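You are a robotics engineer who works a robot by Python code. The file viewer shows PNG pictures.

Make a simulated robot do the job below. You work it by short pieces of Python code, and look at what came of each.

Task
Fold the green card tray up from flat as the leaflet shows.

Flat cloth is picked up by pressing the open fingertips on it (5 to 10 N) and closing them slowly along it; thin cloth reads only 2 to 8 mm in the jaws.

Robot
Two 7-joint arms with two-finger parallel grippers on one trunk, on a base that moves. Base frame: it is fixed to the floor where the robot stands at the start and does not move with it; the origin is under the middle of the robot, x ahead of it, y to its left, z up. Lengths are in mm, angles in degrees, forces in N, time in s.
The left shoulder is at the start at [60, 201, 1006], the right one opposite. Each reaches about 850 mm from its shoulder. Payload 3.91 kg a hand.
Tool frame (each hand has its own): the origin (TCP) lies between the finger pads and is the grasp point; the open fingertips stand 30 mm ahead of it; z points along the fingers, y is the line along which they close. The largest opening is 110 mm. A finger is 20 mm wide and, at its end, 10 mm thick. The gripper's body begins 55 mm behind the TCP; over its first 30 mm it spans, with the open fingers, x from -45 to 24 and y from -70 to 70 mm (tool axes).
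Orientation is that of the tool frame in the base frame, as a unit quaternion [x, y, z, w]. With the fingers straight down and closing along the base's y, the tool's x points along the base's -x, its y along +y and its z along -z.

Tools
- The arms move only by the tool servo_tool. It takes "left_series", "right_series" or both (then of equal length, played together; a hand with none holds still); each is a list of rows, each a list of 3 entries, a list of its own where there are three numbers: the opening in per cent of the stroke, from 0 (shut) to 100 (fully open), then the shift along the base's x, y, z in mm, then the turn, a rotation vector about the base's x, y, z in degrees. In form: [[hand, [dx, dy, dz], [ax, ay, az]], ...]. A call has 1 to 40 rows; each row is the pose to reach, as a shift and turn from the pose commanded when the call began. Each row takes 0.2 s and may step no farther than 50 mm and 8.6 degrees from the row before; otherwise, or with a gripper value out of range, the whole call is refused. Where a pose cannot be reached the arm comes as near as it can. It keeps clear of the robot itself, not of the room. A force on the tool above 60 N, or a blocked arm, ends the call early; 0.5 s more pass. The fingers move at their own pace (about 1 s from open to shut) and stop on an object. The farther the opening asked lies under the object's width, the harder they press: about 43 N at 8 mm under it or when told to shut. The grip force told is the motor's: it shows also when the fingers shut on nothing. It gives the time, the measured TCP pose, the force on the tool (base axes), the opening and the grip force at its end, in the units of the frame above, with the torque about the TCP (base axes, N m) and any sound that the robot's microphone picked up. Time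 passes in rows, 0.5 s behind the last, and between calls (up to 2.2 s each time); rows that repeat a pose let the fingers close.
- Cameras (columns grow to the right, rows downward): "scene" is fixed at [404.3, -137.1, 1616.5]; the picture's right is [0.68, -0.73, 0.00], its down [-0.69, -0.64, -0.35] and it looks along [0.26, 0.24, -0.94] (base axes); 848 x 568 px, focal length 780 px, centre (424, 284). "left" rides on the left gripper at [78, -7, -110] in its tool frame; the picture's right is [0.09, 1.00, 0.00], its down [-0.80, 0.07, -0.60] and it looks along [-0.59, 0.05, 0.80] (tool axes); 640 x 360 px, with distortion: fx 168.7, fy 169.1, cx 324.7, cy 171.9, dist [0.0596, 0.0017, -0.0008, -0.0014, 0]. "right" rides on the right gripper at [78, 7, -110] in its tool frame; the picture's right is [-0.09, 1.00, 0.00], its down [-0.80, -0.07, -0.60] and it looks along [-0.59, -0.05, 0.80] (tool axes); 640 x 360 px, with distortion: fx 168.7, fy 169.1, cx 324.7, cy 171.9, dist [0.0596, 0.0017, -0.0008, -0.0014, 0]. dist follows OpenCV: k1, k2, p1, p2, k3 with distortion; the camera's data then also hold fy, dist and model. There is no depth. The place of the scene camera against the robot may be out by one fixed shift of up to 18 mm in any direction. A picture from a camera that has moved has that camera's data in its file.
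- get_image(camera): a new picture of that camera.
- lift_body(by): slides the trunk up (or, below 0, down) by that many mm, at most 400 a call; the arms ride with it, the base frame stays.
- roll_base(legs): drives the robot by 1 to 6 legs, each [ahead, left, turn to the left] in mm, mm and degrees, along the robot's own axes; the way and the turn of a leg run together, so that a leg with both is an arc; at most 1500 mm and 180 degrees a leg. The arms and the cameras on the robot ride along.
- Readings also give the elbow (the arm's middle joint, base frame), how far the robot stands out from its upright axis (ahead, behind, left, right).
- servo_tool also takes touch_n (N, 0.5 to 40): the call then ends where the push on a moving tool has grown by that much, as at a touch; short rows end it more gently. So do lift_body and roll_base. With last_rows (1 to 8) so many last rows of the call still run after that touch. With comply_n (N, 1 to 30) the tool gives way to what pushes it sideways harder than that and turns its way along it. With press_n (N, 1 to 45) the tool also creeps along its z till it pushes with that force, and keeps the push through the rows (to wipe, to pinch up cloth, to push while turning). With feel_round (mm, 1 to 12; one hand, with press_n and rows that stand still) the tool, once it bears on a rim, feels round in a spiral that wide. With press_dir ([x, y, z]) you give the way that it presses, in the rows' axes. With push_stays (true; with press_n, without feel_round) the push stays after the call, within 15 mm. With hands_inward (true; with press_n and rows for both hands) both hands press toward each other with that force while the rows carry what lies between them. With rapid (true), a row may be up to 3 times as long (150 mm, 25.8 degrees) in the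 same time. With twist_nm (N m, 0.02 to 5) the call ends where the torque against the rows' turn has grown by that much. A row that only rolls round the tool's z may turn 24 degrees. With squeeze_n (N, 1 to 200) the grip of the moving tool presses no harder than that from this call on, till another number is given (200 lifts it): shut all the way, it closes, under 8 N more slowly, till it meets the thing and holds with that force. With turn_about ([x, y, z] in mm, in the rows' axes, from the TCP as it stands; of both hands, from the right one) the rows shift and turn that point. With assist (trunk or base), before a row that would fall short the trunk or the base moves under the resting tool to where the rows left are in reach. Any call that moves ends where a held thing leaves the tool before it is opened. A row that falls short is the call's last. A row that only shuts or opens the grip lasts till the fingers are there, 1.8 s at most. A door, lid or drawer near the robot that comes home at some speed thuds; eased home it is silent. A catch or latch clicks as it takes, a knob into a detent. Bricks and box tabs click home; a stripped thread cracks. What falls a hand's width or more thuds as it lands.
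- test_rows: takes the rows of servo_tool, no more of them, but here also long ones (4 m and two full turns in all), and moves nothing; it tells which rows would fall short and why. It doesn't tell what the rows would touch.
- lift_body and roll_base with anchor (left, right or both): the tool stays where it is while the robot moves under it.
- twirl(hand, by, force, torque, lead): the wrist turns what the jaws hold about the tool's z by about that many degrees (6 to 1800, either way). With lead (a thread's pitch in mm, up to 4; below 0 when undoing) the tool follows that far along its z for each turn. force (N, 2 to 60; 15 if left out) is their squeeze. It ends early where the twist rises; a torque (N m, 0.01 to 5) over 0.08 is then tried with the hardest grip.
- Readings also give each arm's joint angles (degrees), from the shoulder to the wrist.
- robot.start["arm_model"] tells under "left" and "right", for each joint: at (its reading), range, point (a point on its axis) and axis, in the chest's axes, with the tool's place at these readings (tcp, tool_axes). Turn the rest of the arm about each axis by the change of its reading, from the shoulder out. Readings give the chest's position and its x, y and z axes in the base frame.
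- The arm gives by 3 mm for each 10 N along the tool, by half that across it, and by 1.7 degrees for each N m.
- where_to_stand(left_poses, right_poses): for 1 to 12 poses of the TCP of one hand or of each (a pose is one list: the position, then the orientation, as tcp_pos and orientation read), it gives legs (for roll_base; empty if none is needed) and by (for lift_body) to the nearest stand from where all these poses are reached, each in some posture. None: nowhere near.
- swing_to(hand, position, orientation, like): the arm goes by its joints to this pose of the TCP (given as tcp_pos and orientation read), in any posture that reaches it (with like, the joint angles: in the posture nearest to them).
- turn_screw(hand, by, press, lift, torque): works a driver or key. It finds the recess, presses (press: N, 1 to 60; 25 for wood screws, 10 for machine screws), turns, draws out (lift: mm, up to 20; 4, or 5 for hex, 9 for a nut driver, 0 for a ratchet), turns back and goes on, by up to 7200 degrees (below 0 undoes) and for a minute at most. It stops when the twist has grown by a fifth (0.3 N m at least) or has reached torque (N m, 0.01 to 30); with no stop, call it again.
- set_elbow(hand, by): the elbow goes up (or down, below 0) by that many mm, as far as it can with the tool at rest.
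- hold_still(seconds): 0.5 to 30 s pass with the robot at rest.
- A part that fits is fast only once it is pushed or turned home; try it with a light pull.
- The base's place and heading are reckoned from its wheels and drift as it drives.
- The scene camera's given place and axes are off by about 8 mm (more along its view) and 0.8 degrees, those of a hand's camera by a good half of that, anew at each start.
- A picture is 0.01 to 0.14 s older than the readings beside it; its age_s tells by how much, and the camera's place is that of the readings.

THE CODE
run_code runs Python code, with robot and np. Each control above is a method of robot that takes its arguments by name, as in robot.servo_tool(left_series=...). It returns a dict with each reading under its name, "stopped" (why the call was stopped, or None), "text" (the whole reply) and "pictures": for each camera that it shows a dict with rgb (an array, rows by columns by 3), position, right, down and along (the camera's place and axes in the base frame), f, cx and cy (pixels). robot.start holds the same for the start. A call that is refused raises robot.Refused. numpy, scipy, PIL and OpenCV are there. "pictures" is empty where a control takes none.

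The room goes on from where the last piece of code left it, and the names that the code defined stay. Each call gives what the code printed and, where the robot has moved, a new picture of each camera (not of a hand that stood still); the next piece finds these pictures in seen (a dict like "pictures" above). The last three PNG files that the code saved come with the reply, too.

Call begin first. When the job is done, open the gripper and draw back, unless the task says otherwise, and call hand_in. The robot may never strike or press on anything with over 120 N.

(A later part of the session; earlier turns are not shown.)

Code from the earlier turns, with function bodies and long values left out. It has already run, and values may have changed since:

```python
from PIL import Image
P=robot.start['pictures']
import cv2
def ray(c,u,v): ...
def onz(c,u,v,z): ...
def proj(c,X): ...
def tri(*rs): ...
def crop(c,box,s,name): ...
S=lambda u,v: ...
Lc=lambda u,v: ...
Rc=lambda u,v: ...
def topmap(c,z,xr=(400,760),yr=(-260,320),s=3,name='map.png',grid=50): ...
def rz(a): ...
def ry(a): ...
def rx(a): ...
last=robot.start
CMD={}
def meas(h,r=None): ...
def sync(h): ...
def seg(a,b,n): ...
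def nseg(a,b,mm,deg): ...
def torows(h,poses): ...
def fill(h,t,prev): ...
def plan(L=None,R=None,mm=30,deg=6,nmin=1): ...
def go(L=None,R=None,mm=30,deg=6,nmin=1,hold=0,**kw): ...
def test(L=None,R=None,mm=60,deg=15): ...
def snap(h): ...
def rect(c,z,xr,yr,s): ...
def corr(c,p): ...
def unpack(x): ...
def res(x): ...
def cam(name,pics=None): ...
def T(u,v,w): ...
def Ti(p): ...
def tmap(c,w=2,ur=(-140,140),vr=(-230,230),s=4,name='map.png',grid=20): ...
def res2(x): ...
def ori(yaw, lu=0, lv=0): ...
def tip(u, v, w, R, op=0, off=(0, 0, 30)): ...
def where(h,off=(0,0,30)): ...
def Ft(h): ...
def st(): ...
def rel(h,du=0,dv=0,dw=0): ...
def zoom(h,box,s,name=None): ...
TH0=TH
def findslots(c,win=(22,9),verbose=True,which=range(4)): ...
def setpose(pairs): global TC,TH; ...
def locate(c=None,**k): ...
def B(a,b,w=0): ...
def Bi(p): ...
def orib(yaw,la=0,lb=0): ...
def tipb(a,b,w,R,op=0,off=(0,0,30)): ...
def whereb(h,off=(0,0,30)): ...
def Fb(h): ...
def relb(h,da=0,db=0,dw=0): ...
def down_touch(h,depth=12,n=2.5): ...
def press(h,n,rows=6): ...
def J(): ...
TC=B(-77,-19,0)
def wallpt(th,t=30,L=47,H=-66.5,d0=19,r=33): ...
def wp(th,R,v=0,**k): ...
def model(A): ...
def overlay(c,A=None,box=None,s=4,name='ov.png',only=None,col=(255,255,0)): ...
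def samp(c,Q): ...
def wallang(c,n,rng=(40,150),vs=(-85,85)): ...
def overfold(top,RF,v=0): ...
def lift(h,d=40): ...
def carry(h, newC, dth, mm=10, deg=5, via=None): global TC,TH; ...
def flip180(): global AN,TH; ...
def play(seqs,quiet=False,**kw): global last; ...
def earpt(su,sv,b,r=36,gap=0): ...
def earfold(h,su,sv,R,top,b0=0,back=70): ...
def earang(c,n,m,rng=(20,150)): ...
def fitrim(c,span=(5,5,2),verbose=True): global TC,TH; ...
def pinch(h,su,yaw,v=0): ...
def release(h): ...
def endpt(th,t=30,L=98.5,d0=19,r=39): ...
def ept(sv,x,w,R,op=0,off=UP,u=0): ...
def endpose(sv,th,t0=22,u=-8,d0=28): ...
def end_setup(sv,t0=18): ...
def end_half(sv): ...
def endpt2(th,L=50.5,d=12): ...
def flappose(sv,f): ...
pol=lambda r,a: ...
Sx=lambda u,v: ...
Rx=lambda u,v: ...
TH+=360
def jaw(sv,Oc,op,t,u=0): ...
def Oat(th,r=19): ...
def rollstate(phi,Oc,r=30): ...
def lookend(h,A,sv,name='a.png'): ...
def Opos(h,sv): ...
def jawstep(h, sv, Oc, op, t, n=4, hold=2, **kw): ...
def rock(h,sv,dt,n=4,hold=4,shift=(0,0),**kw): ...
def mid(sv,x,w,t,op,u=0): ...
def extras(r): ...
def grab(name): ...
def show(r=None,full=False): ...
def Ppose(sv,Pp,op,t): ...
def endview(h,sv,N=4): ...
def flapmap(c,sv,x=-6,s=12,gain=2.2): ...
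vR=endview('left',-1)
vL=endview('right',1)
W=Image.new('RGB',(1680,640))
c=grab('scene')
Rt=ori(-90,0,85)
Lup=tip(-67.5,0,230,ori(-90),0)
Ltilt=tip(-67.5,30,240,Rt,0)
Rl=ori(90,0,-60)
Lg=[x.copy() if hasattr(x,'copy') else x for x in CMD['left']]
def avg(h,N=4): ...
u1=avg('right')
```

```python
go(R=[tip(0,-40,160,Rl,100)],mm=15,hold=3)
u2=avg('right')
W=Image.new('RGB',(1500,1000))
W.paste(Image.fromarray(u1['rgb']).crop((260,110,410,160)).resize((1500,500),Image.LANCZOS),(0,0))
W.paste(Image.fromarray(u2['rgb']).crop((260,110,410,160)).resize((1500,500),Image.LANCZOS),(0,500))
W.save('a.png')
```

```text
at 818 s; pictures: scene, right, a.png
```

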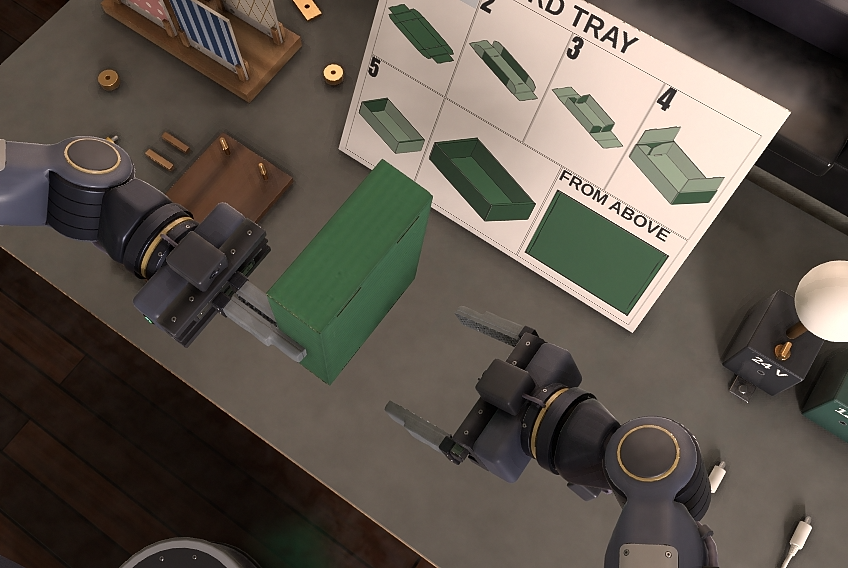

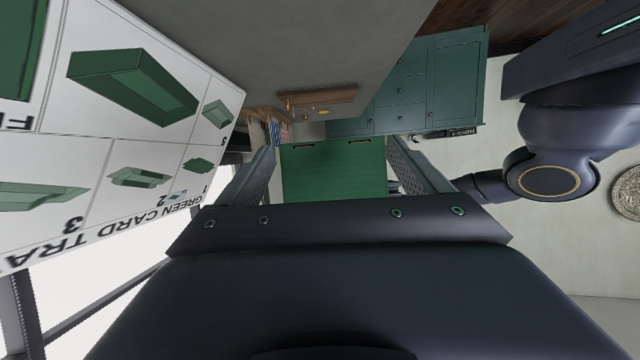

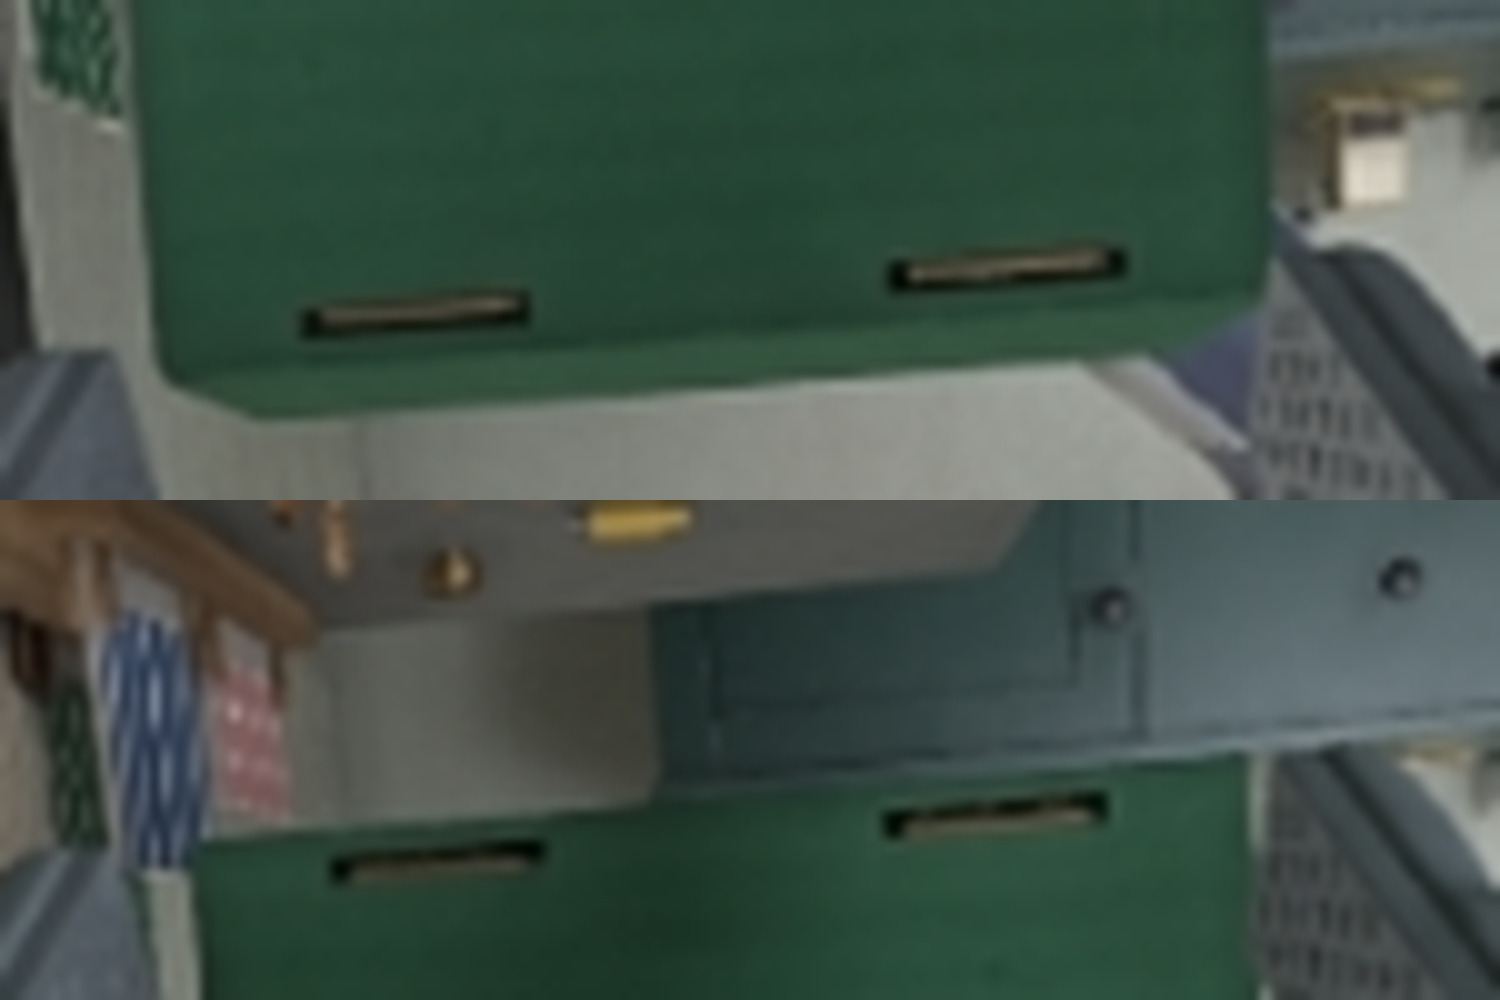

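```python
go(R=[tip(0,-130,200,Rl,100),tipb(-60,-330,200,orib(70,0,-25),60)],mm=20)
go(L=Lup,mm=15,deg=4)
Rr=rz(TH0-TH); newC=B(-3,0); pg=newC+Rr@(Lg[0]-TC)
go(L=(pg+[0,0,25],Rr@Lg[1],0),mm=15,hold=2)
go(L=(pg+[0,0,-3],),mm=1,touch_n=2); print(meas('left')[0]-pg,Fb('left'))
TC=newC; TH=TH0
release('left')
go(L=tipb(-80,290,170,orib(-45),30))
c=grab('scene'); fitrim(c); overlay(c,s=4,name='c.png',only=['el','er','wn','wf'])
```

```text
stopped: stopped in row 28 (left hand): the force on the tool changed by as muc
[-0.  -0.  -0.4] [-0.2 -0.8  0.8]
fit -2.5 -0.5 -0.2 score 13.7 3.2 centre [-5.5 -0.5  0. ] -0.2
at 842 s; pictures: scene, right, left, c.png
```

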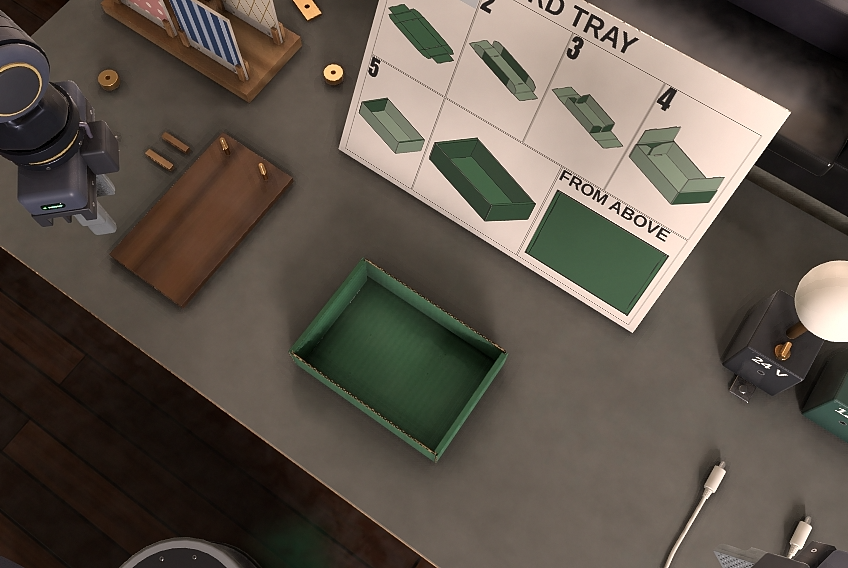

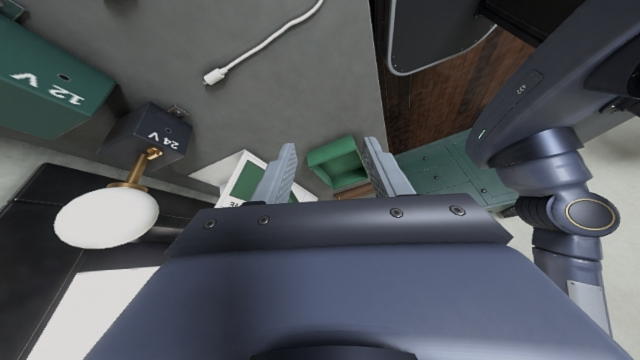

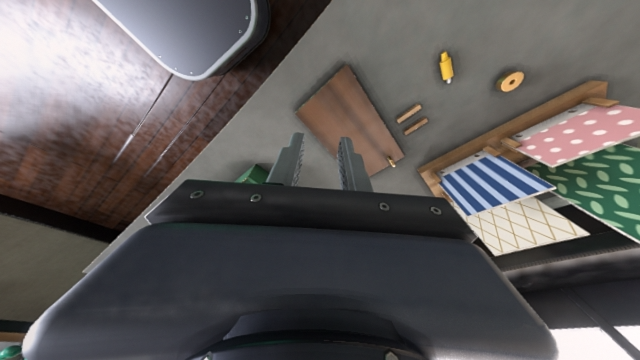

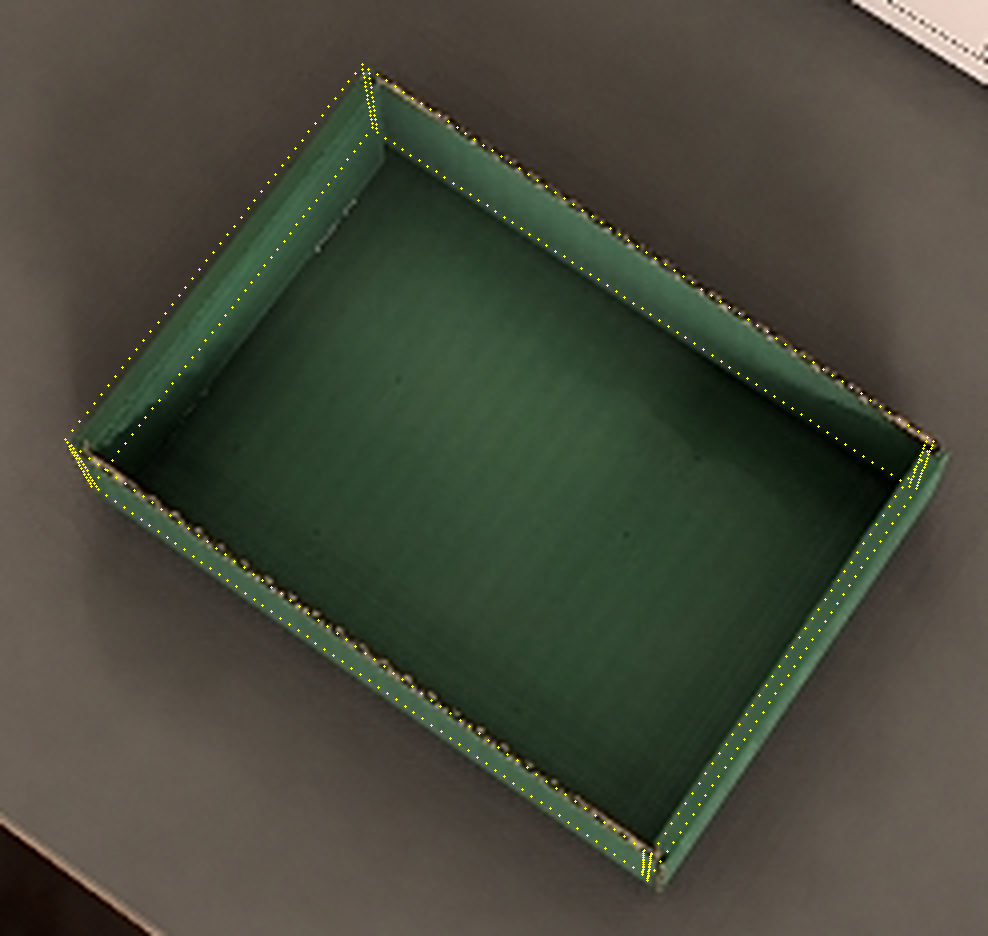

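```python
TC=T(0,-3.5,0)
def rimpress(h,sv,n=10):
    K='L' if h=='left' else 'R'; R=ori(0,0,-6*sv)   # top leans inward: the pad bears on the rim's inner edge
    go(**{K:[tip(0,sv*120,120,ori(0),0),tip(0,sv*93,70,R,0)]},hold=2)
    go(**{K:tip(0,sv*93,56,R,0)},mm=5)
    down_touch(h,12,2); w0=where(h); print('touch',w0)
    go(**{K:()},hold=8,press_n=n,press_dir=[0,0,-1]); print(Ft(h),where(h))
    lift(h,50)
rimpress('left',1)
go(L=tipb(-80,290,170,orib(-45),30))
go(R=tipb(-30,-200,170,orib(0),0))
rimpress('right',-1)
go(R=[tip(0,-120,150,ori(45),60),tip(0,-20,120,ori(90,0,-10),100)],hold=3)
c1=avg('right'); 
go(R=[tip(0,30,120,ori(90,0,-15),100)]); vL2=endview('right',1)
W=Image.new('RGB',(1680,640)); W.paste(flapmap(vL,1),(0,0)) if False else None
W=flapmap(vL2,1); W.save('b.png')
go(R=[tip(0,0,140,ori(90,0,-15),100),tipb(-60,-300,190,orib(45,0,0),100)])
overlay(c1,box=(190,0,470,200),s=5,name='a.png',only=['el','er','wn','wf'])
```

```text
stopped: stopped in row 10 (left hand): the force on the tool changed by as muc
  > heard: click, click
touch [-1.4 91.7 49.1]
[-1.2 -0.2  9.9] [-0.2 91.6 47.5]
  stopped: stopped in row 10 (right hand): the force on the tool changed by as mu
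  > heard: click, click
touch [ -0.  -92.5  48.8]
[-2.5 -0.4 10.8] [  0.6 -92.4  48.9]
every row is in reach
at 879 s; pictures: scene, right, b.png, a.png
```

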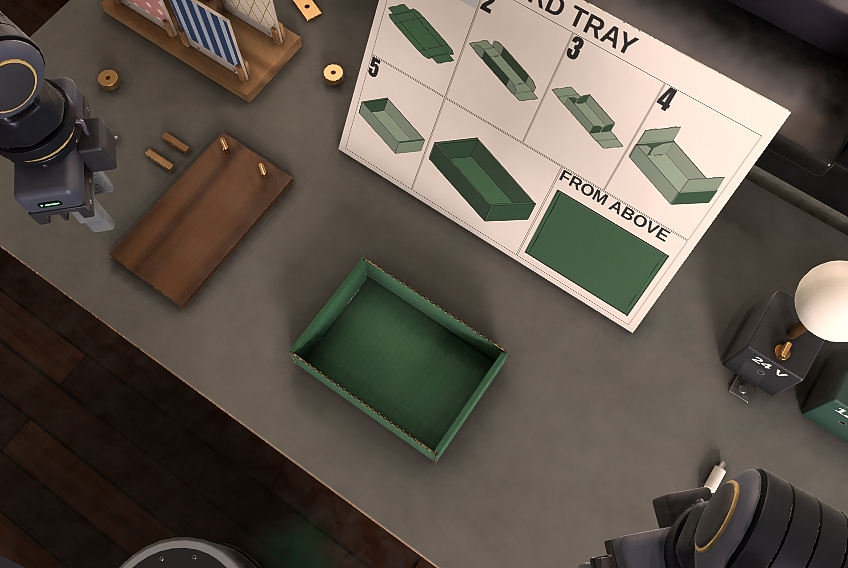

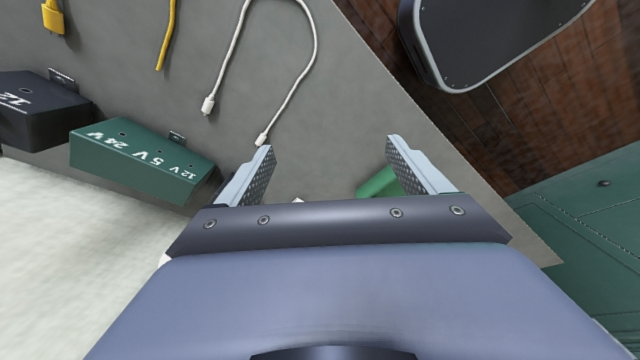

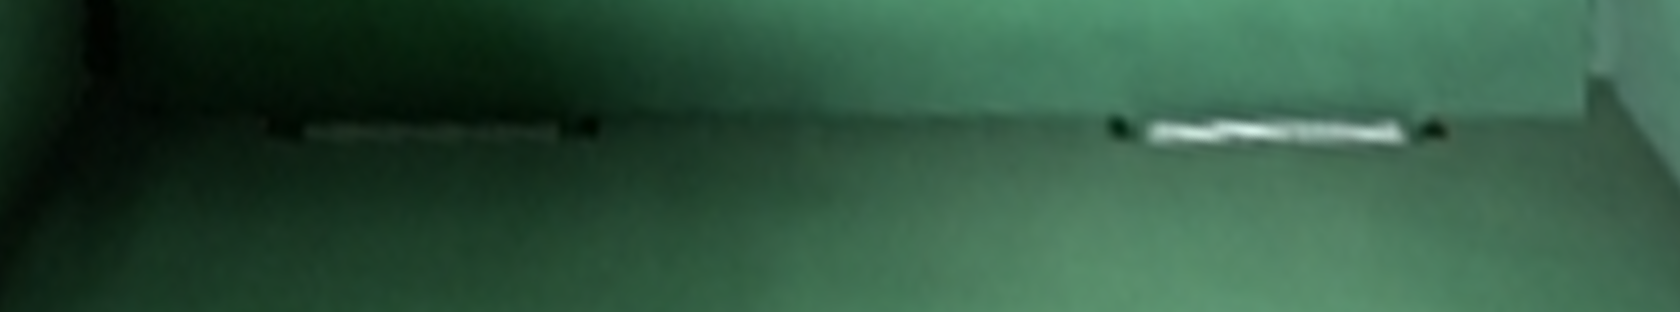

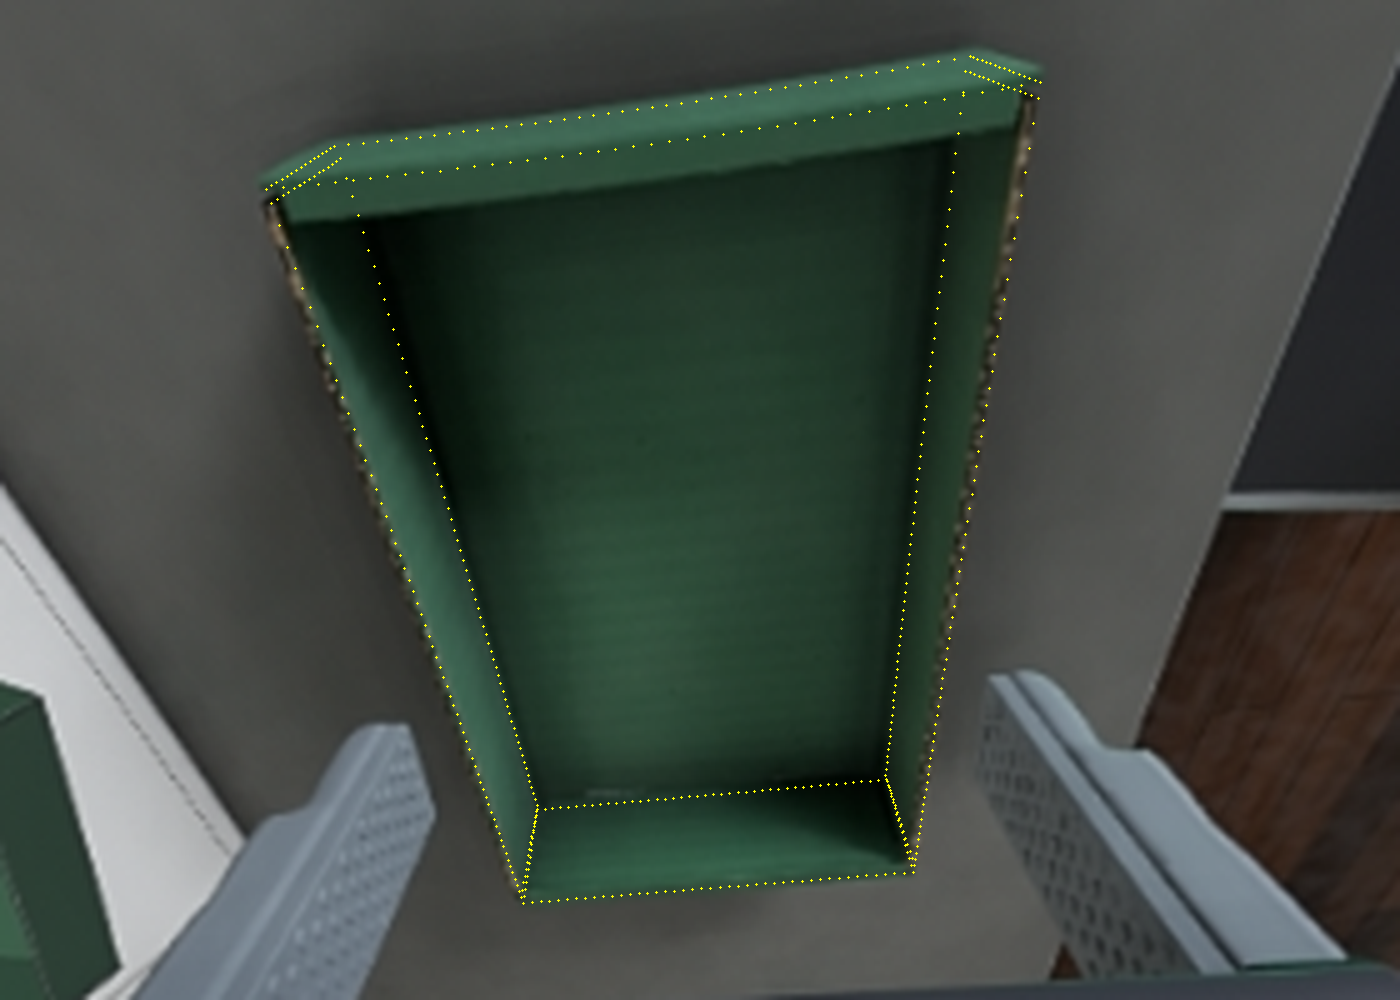

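```python
robot.hold_still(seconds=5)
rimpress('left',1,8)
go(L=tipb(-80,290,170,orib(-45),30))
go(R=tipb(-30,-200,170,orib(0),0))
rimpress('right',-1,8)
go(R=[tipb(-60,-300,190,orib(0,0,0),100)])
go(L=[tip(0,60,140,ori(-70,0,10),100),tip(0,-30,120,ori(-90,0,15),100)]); vR2=endview('left',-1)
go(L=[tip(0,0,140,ori(-70,0,10),100),tipb(-100,300,200,orib(-20),100)])
W=Image.new('RGB',(1680,640)); W.paste(flapmap(vR2,-1,gain=3),(0,0)); W.paste(flapmap(vL2,1),(0,320)); W.save('b.png')
```

```text
stopped: stopped in row 10 (left hand): the force on the tool changed by as muc
touch [ 1.7 94.6 48.9]
[-1.3 -0.   8.6] [ 0.4 93.  48.4]
  stopped: stopped in row 9 (right hand): the force on the tool changed by as muc
touch [ -0.6 -92.5  48.6]
[-0.  -0.2  8.1] [  0.1 -91.8  47.9]
every row is in reach
at 922 s; pictures: scene, right, left, b.png
```

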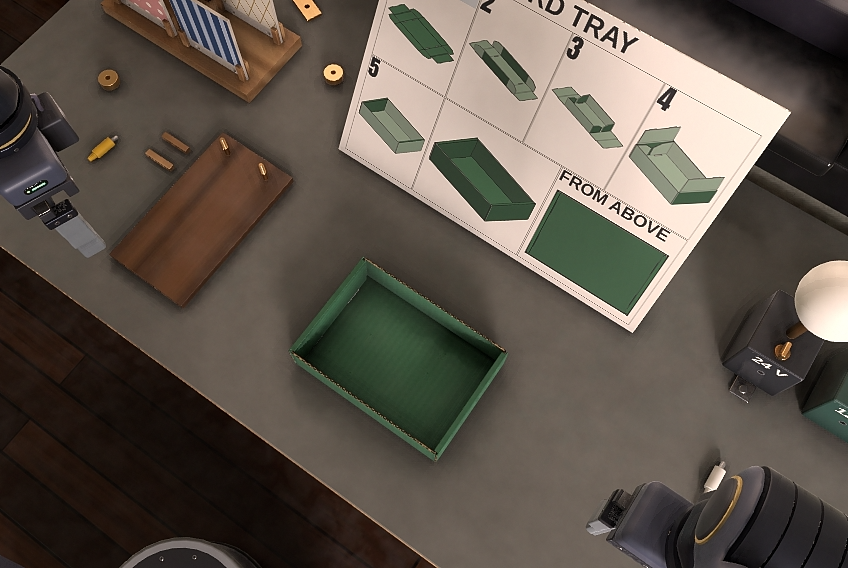

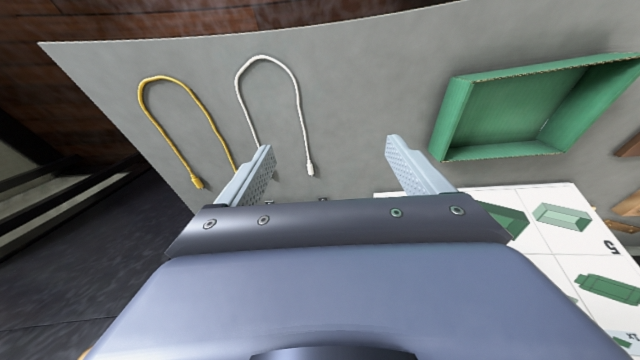

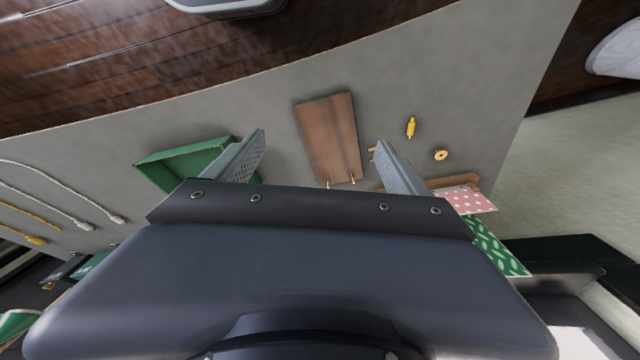

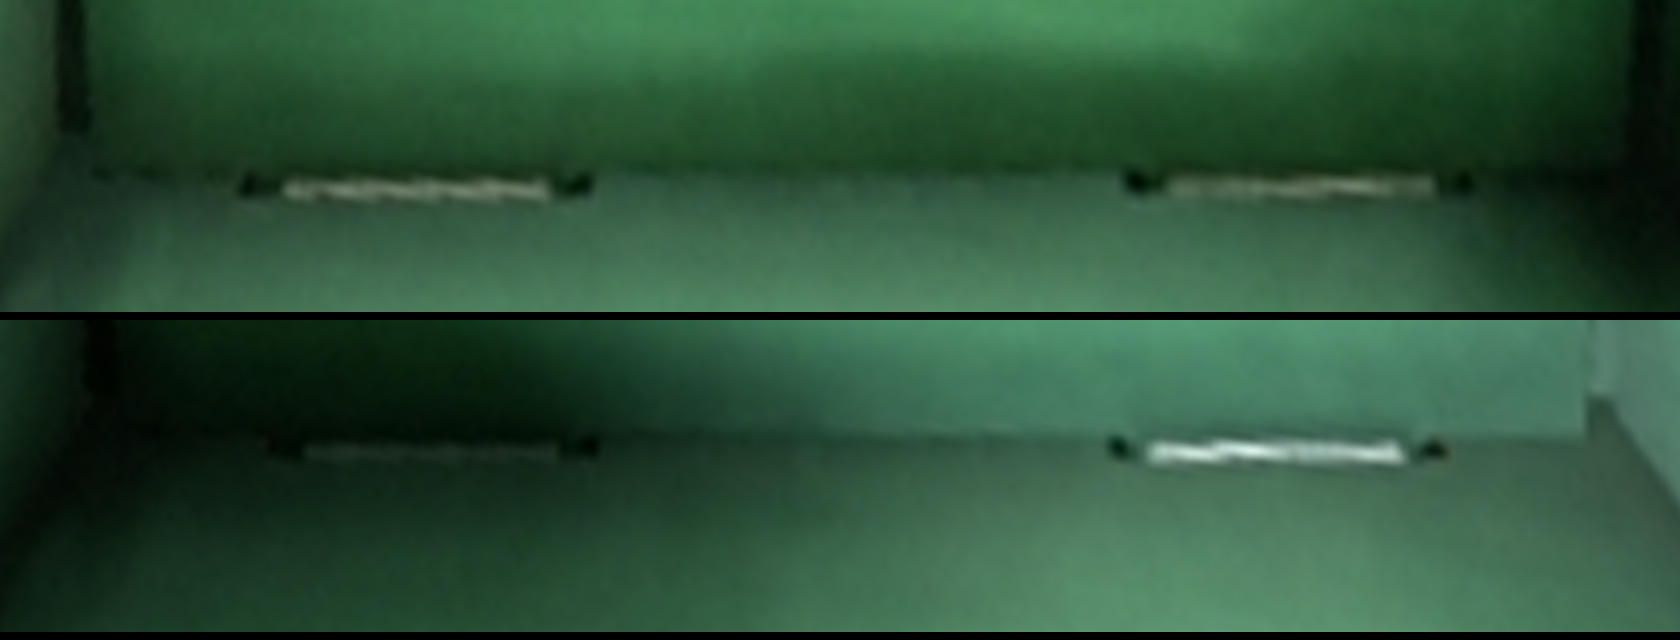

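```python
r=robot.hold_still(seconds=10); extras(r)
c=avg('scene'); fitrim(c,span=(3,0,1)); print(wallang(c,'n',rng=(70,110)),wallang(c,'f',rng=(70,110)))
crop(c,(270,240,530,480),5,'c.png')
W=Image.new('RGB',(1696,568)); W.paste(Image.fromarray(P['scene']['rgb']),(0,0)); W.paste(Image.fromarray(c['rgb']),(848,0)); W.save('a.png')
print(r['left_tcp_pos'],r['right_tcp_pos'],r['left_opening'],r['right_opening'])
```

```text
fit 1.0 0.0 -0.2 score 14.0 1.7 centre [-4.5 -4.   0. ] -0.4
(np.float64(88.5), 17.8) (np.float64(90.0), 15.8)
[437.5, 322.9, 992.1] [557.2, -269.7, 978.3] 99.9 100.2
at 932 s; pictures: scene, c.png, a.png
```

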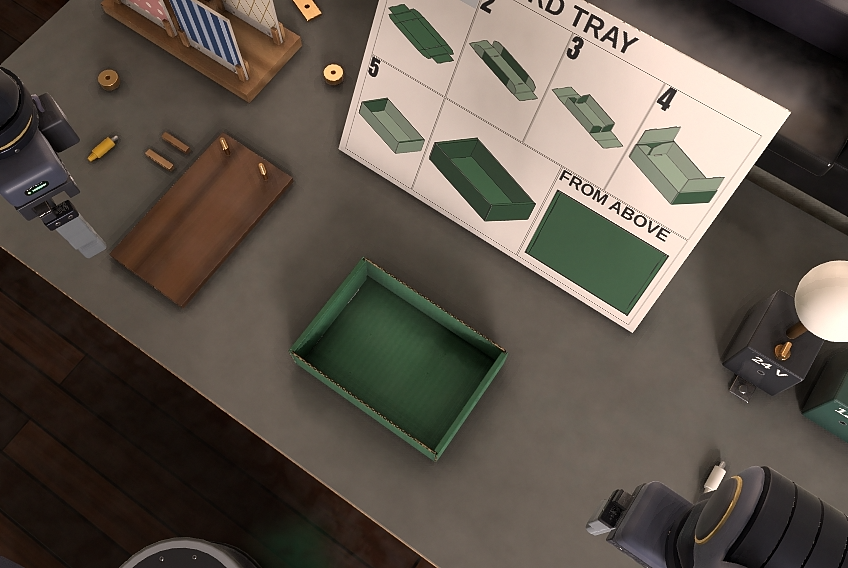

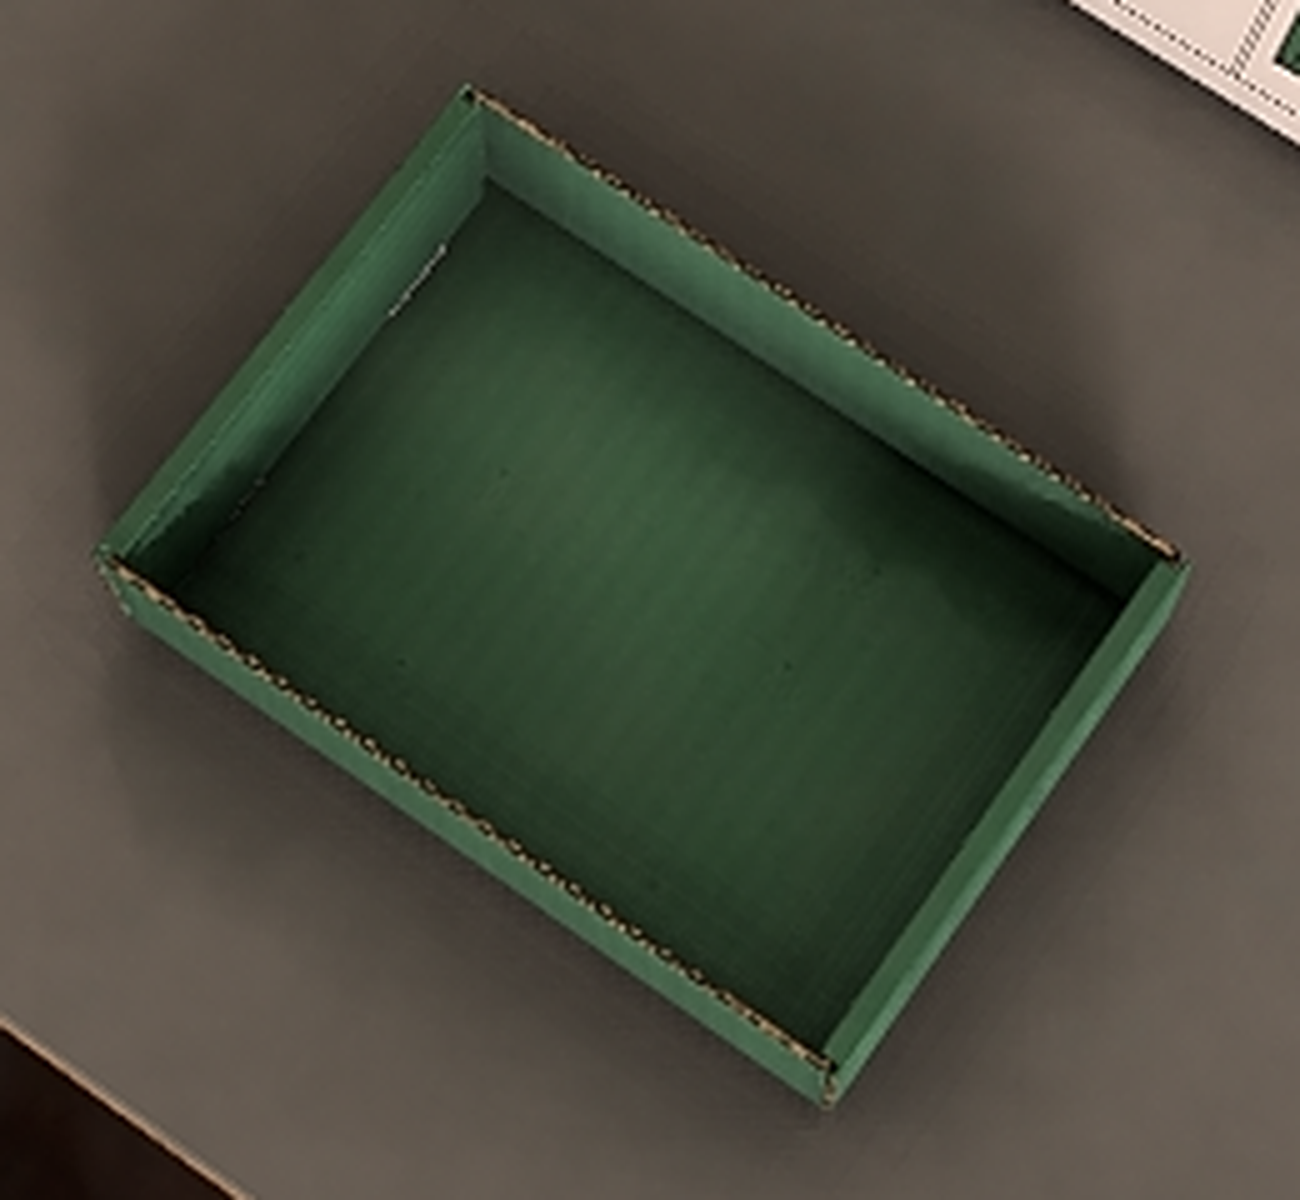

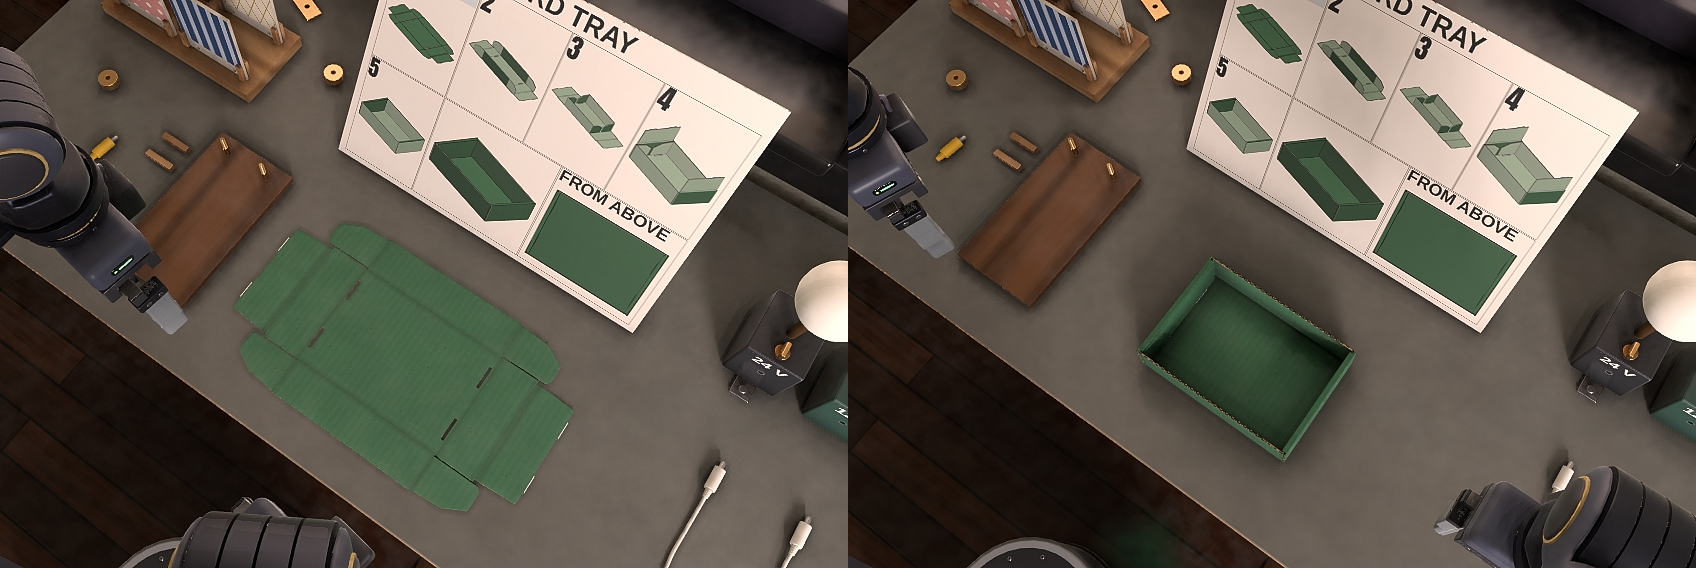

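Request:
hand_in()

```text
Handed in.
```

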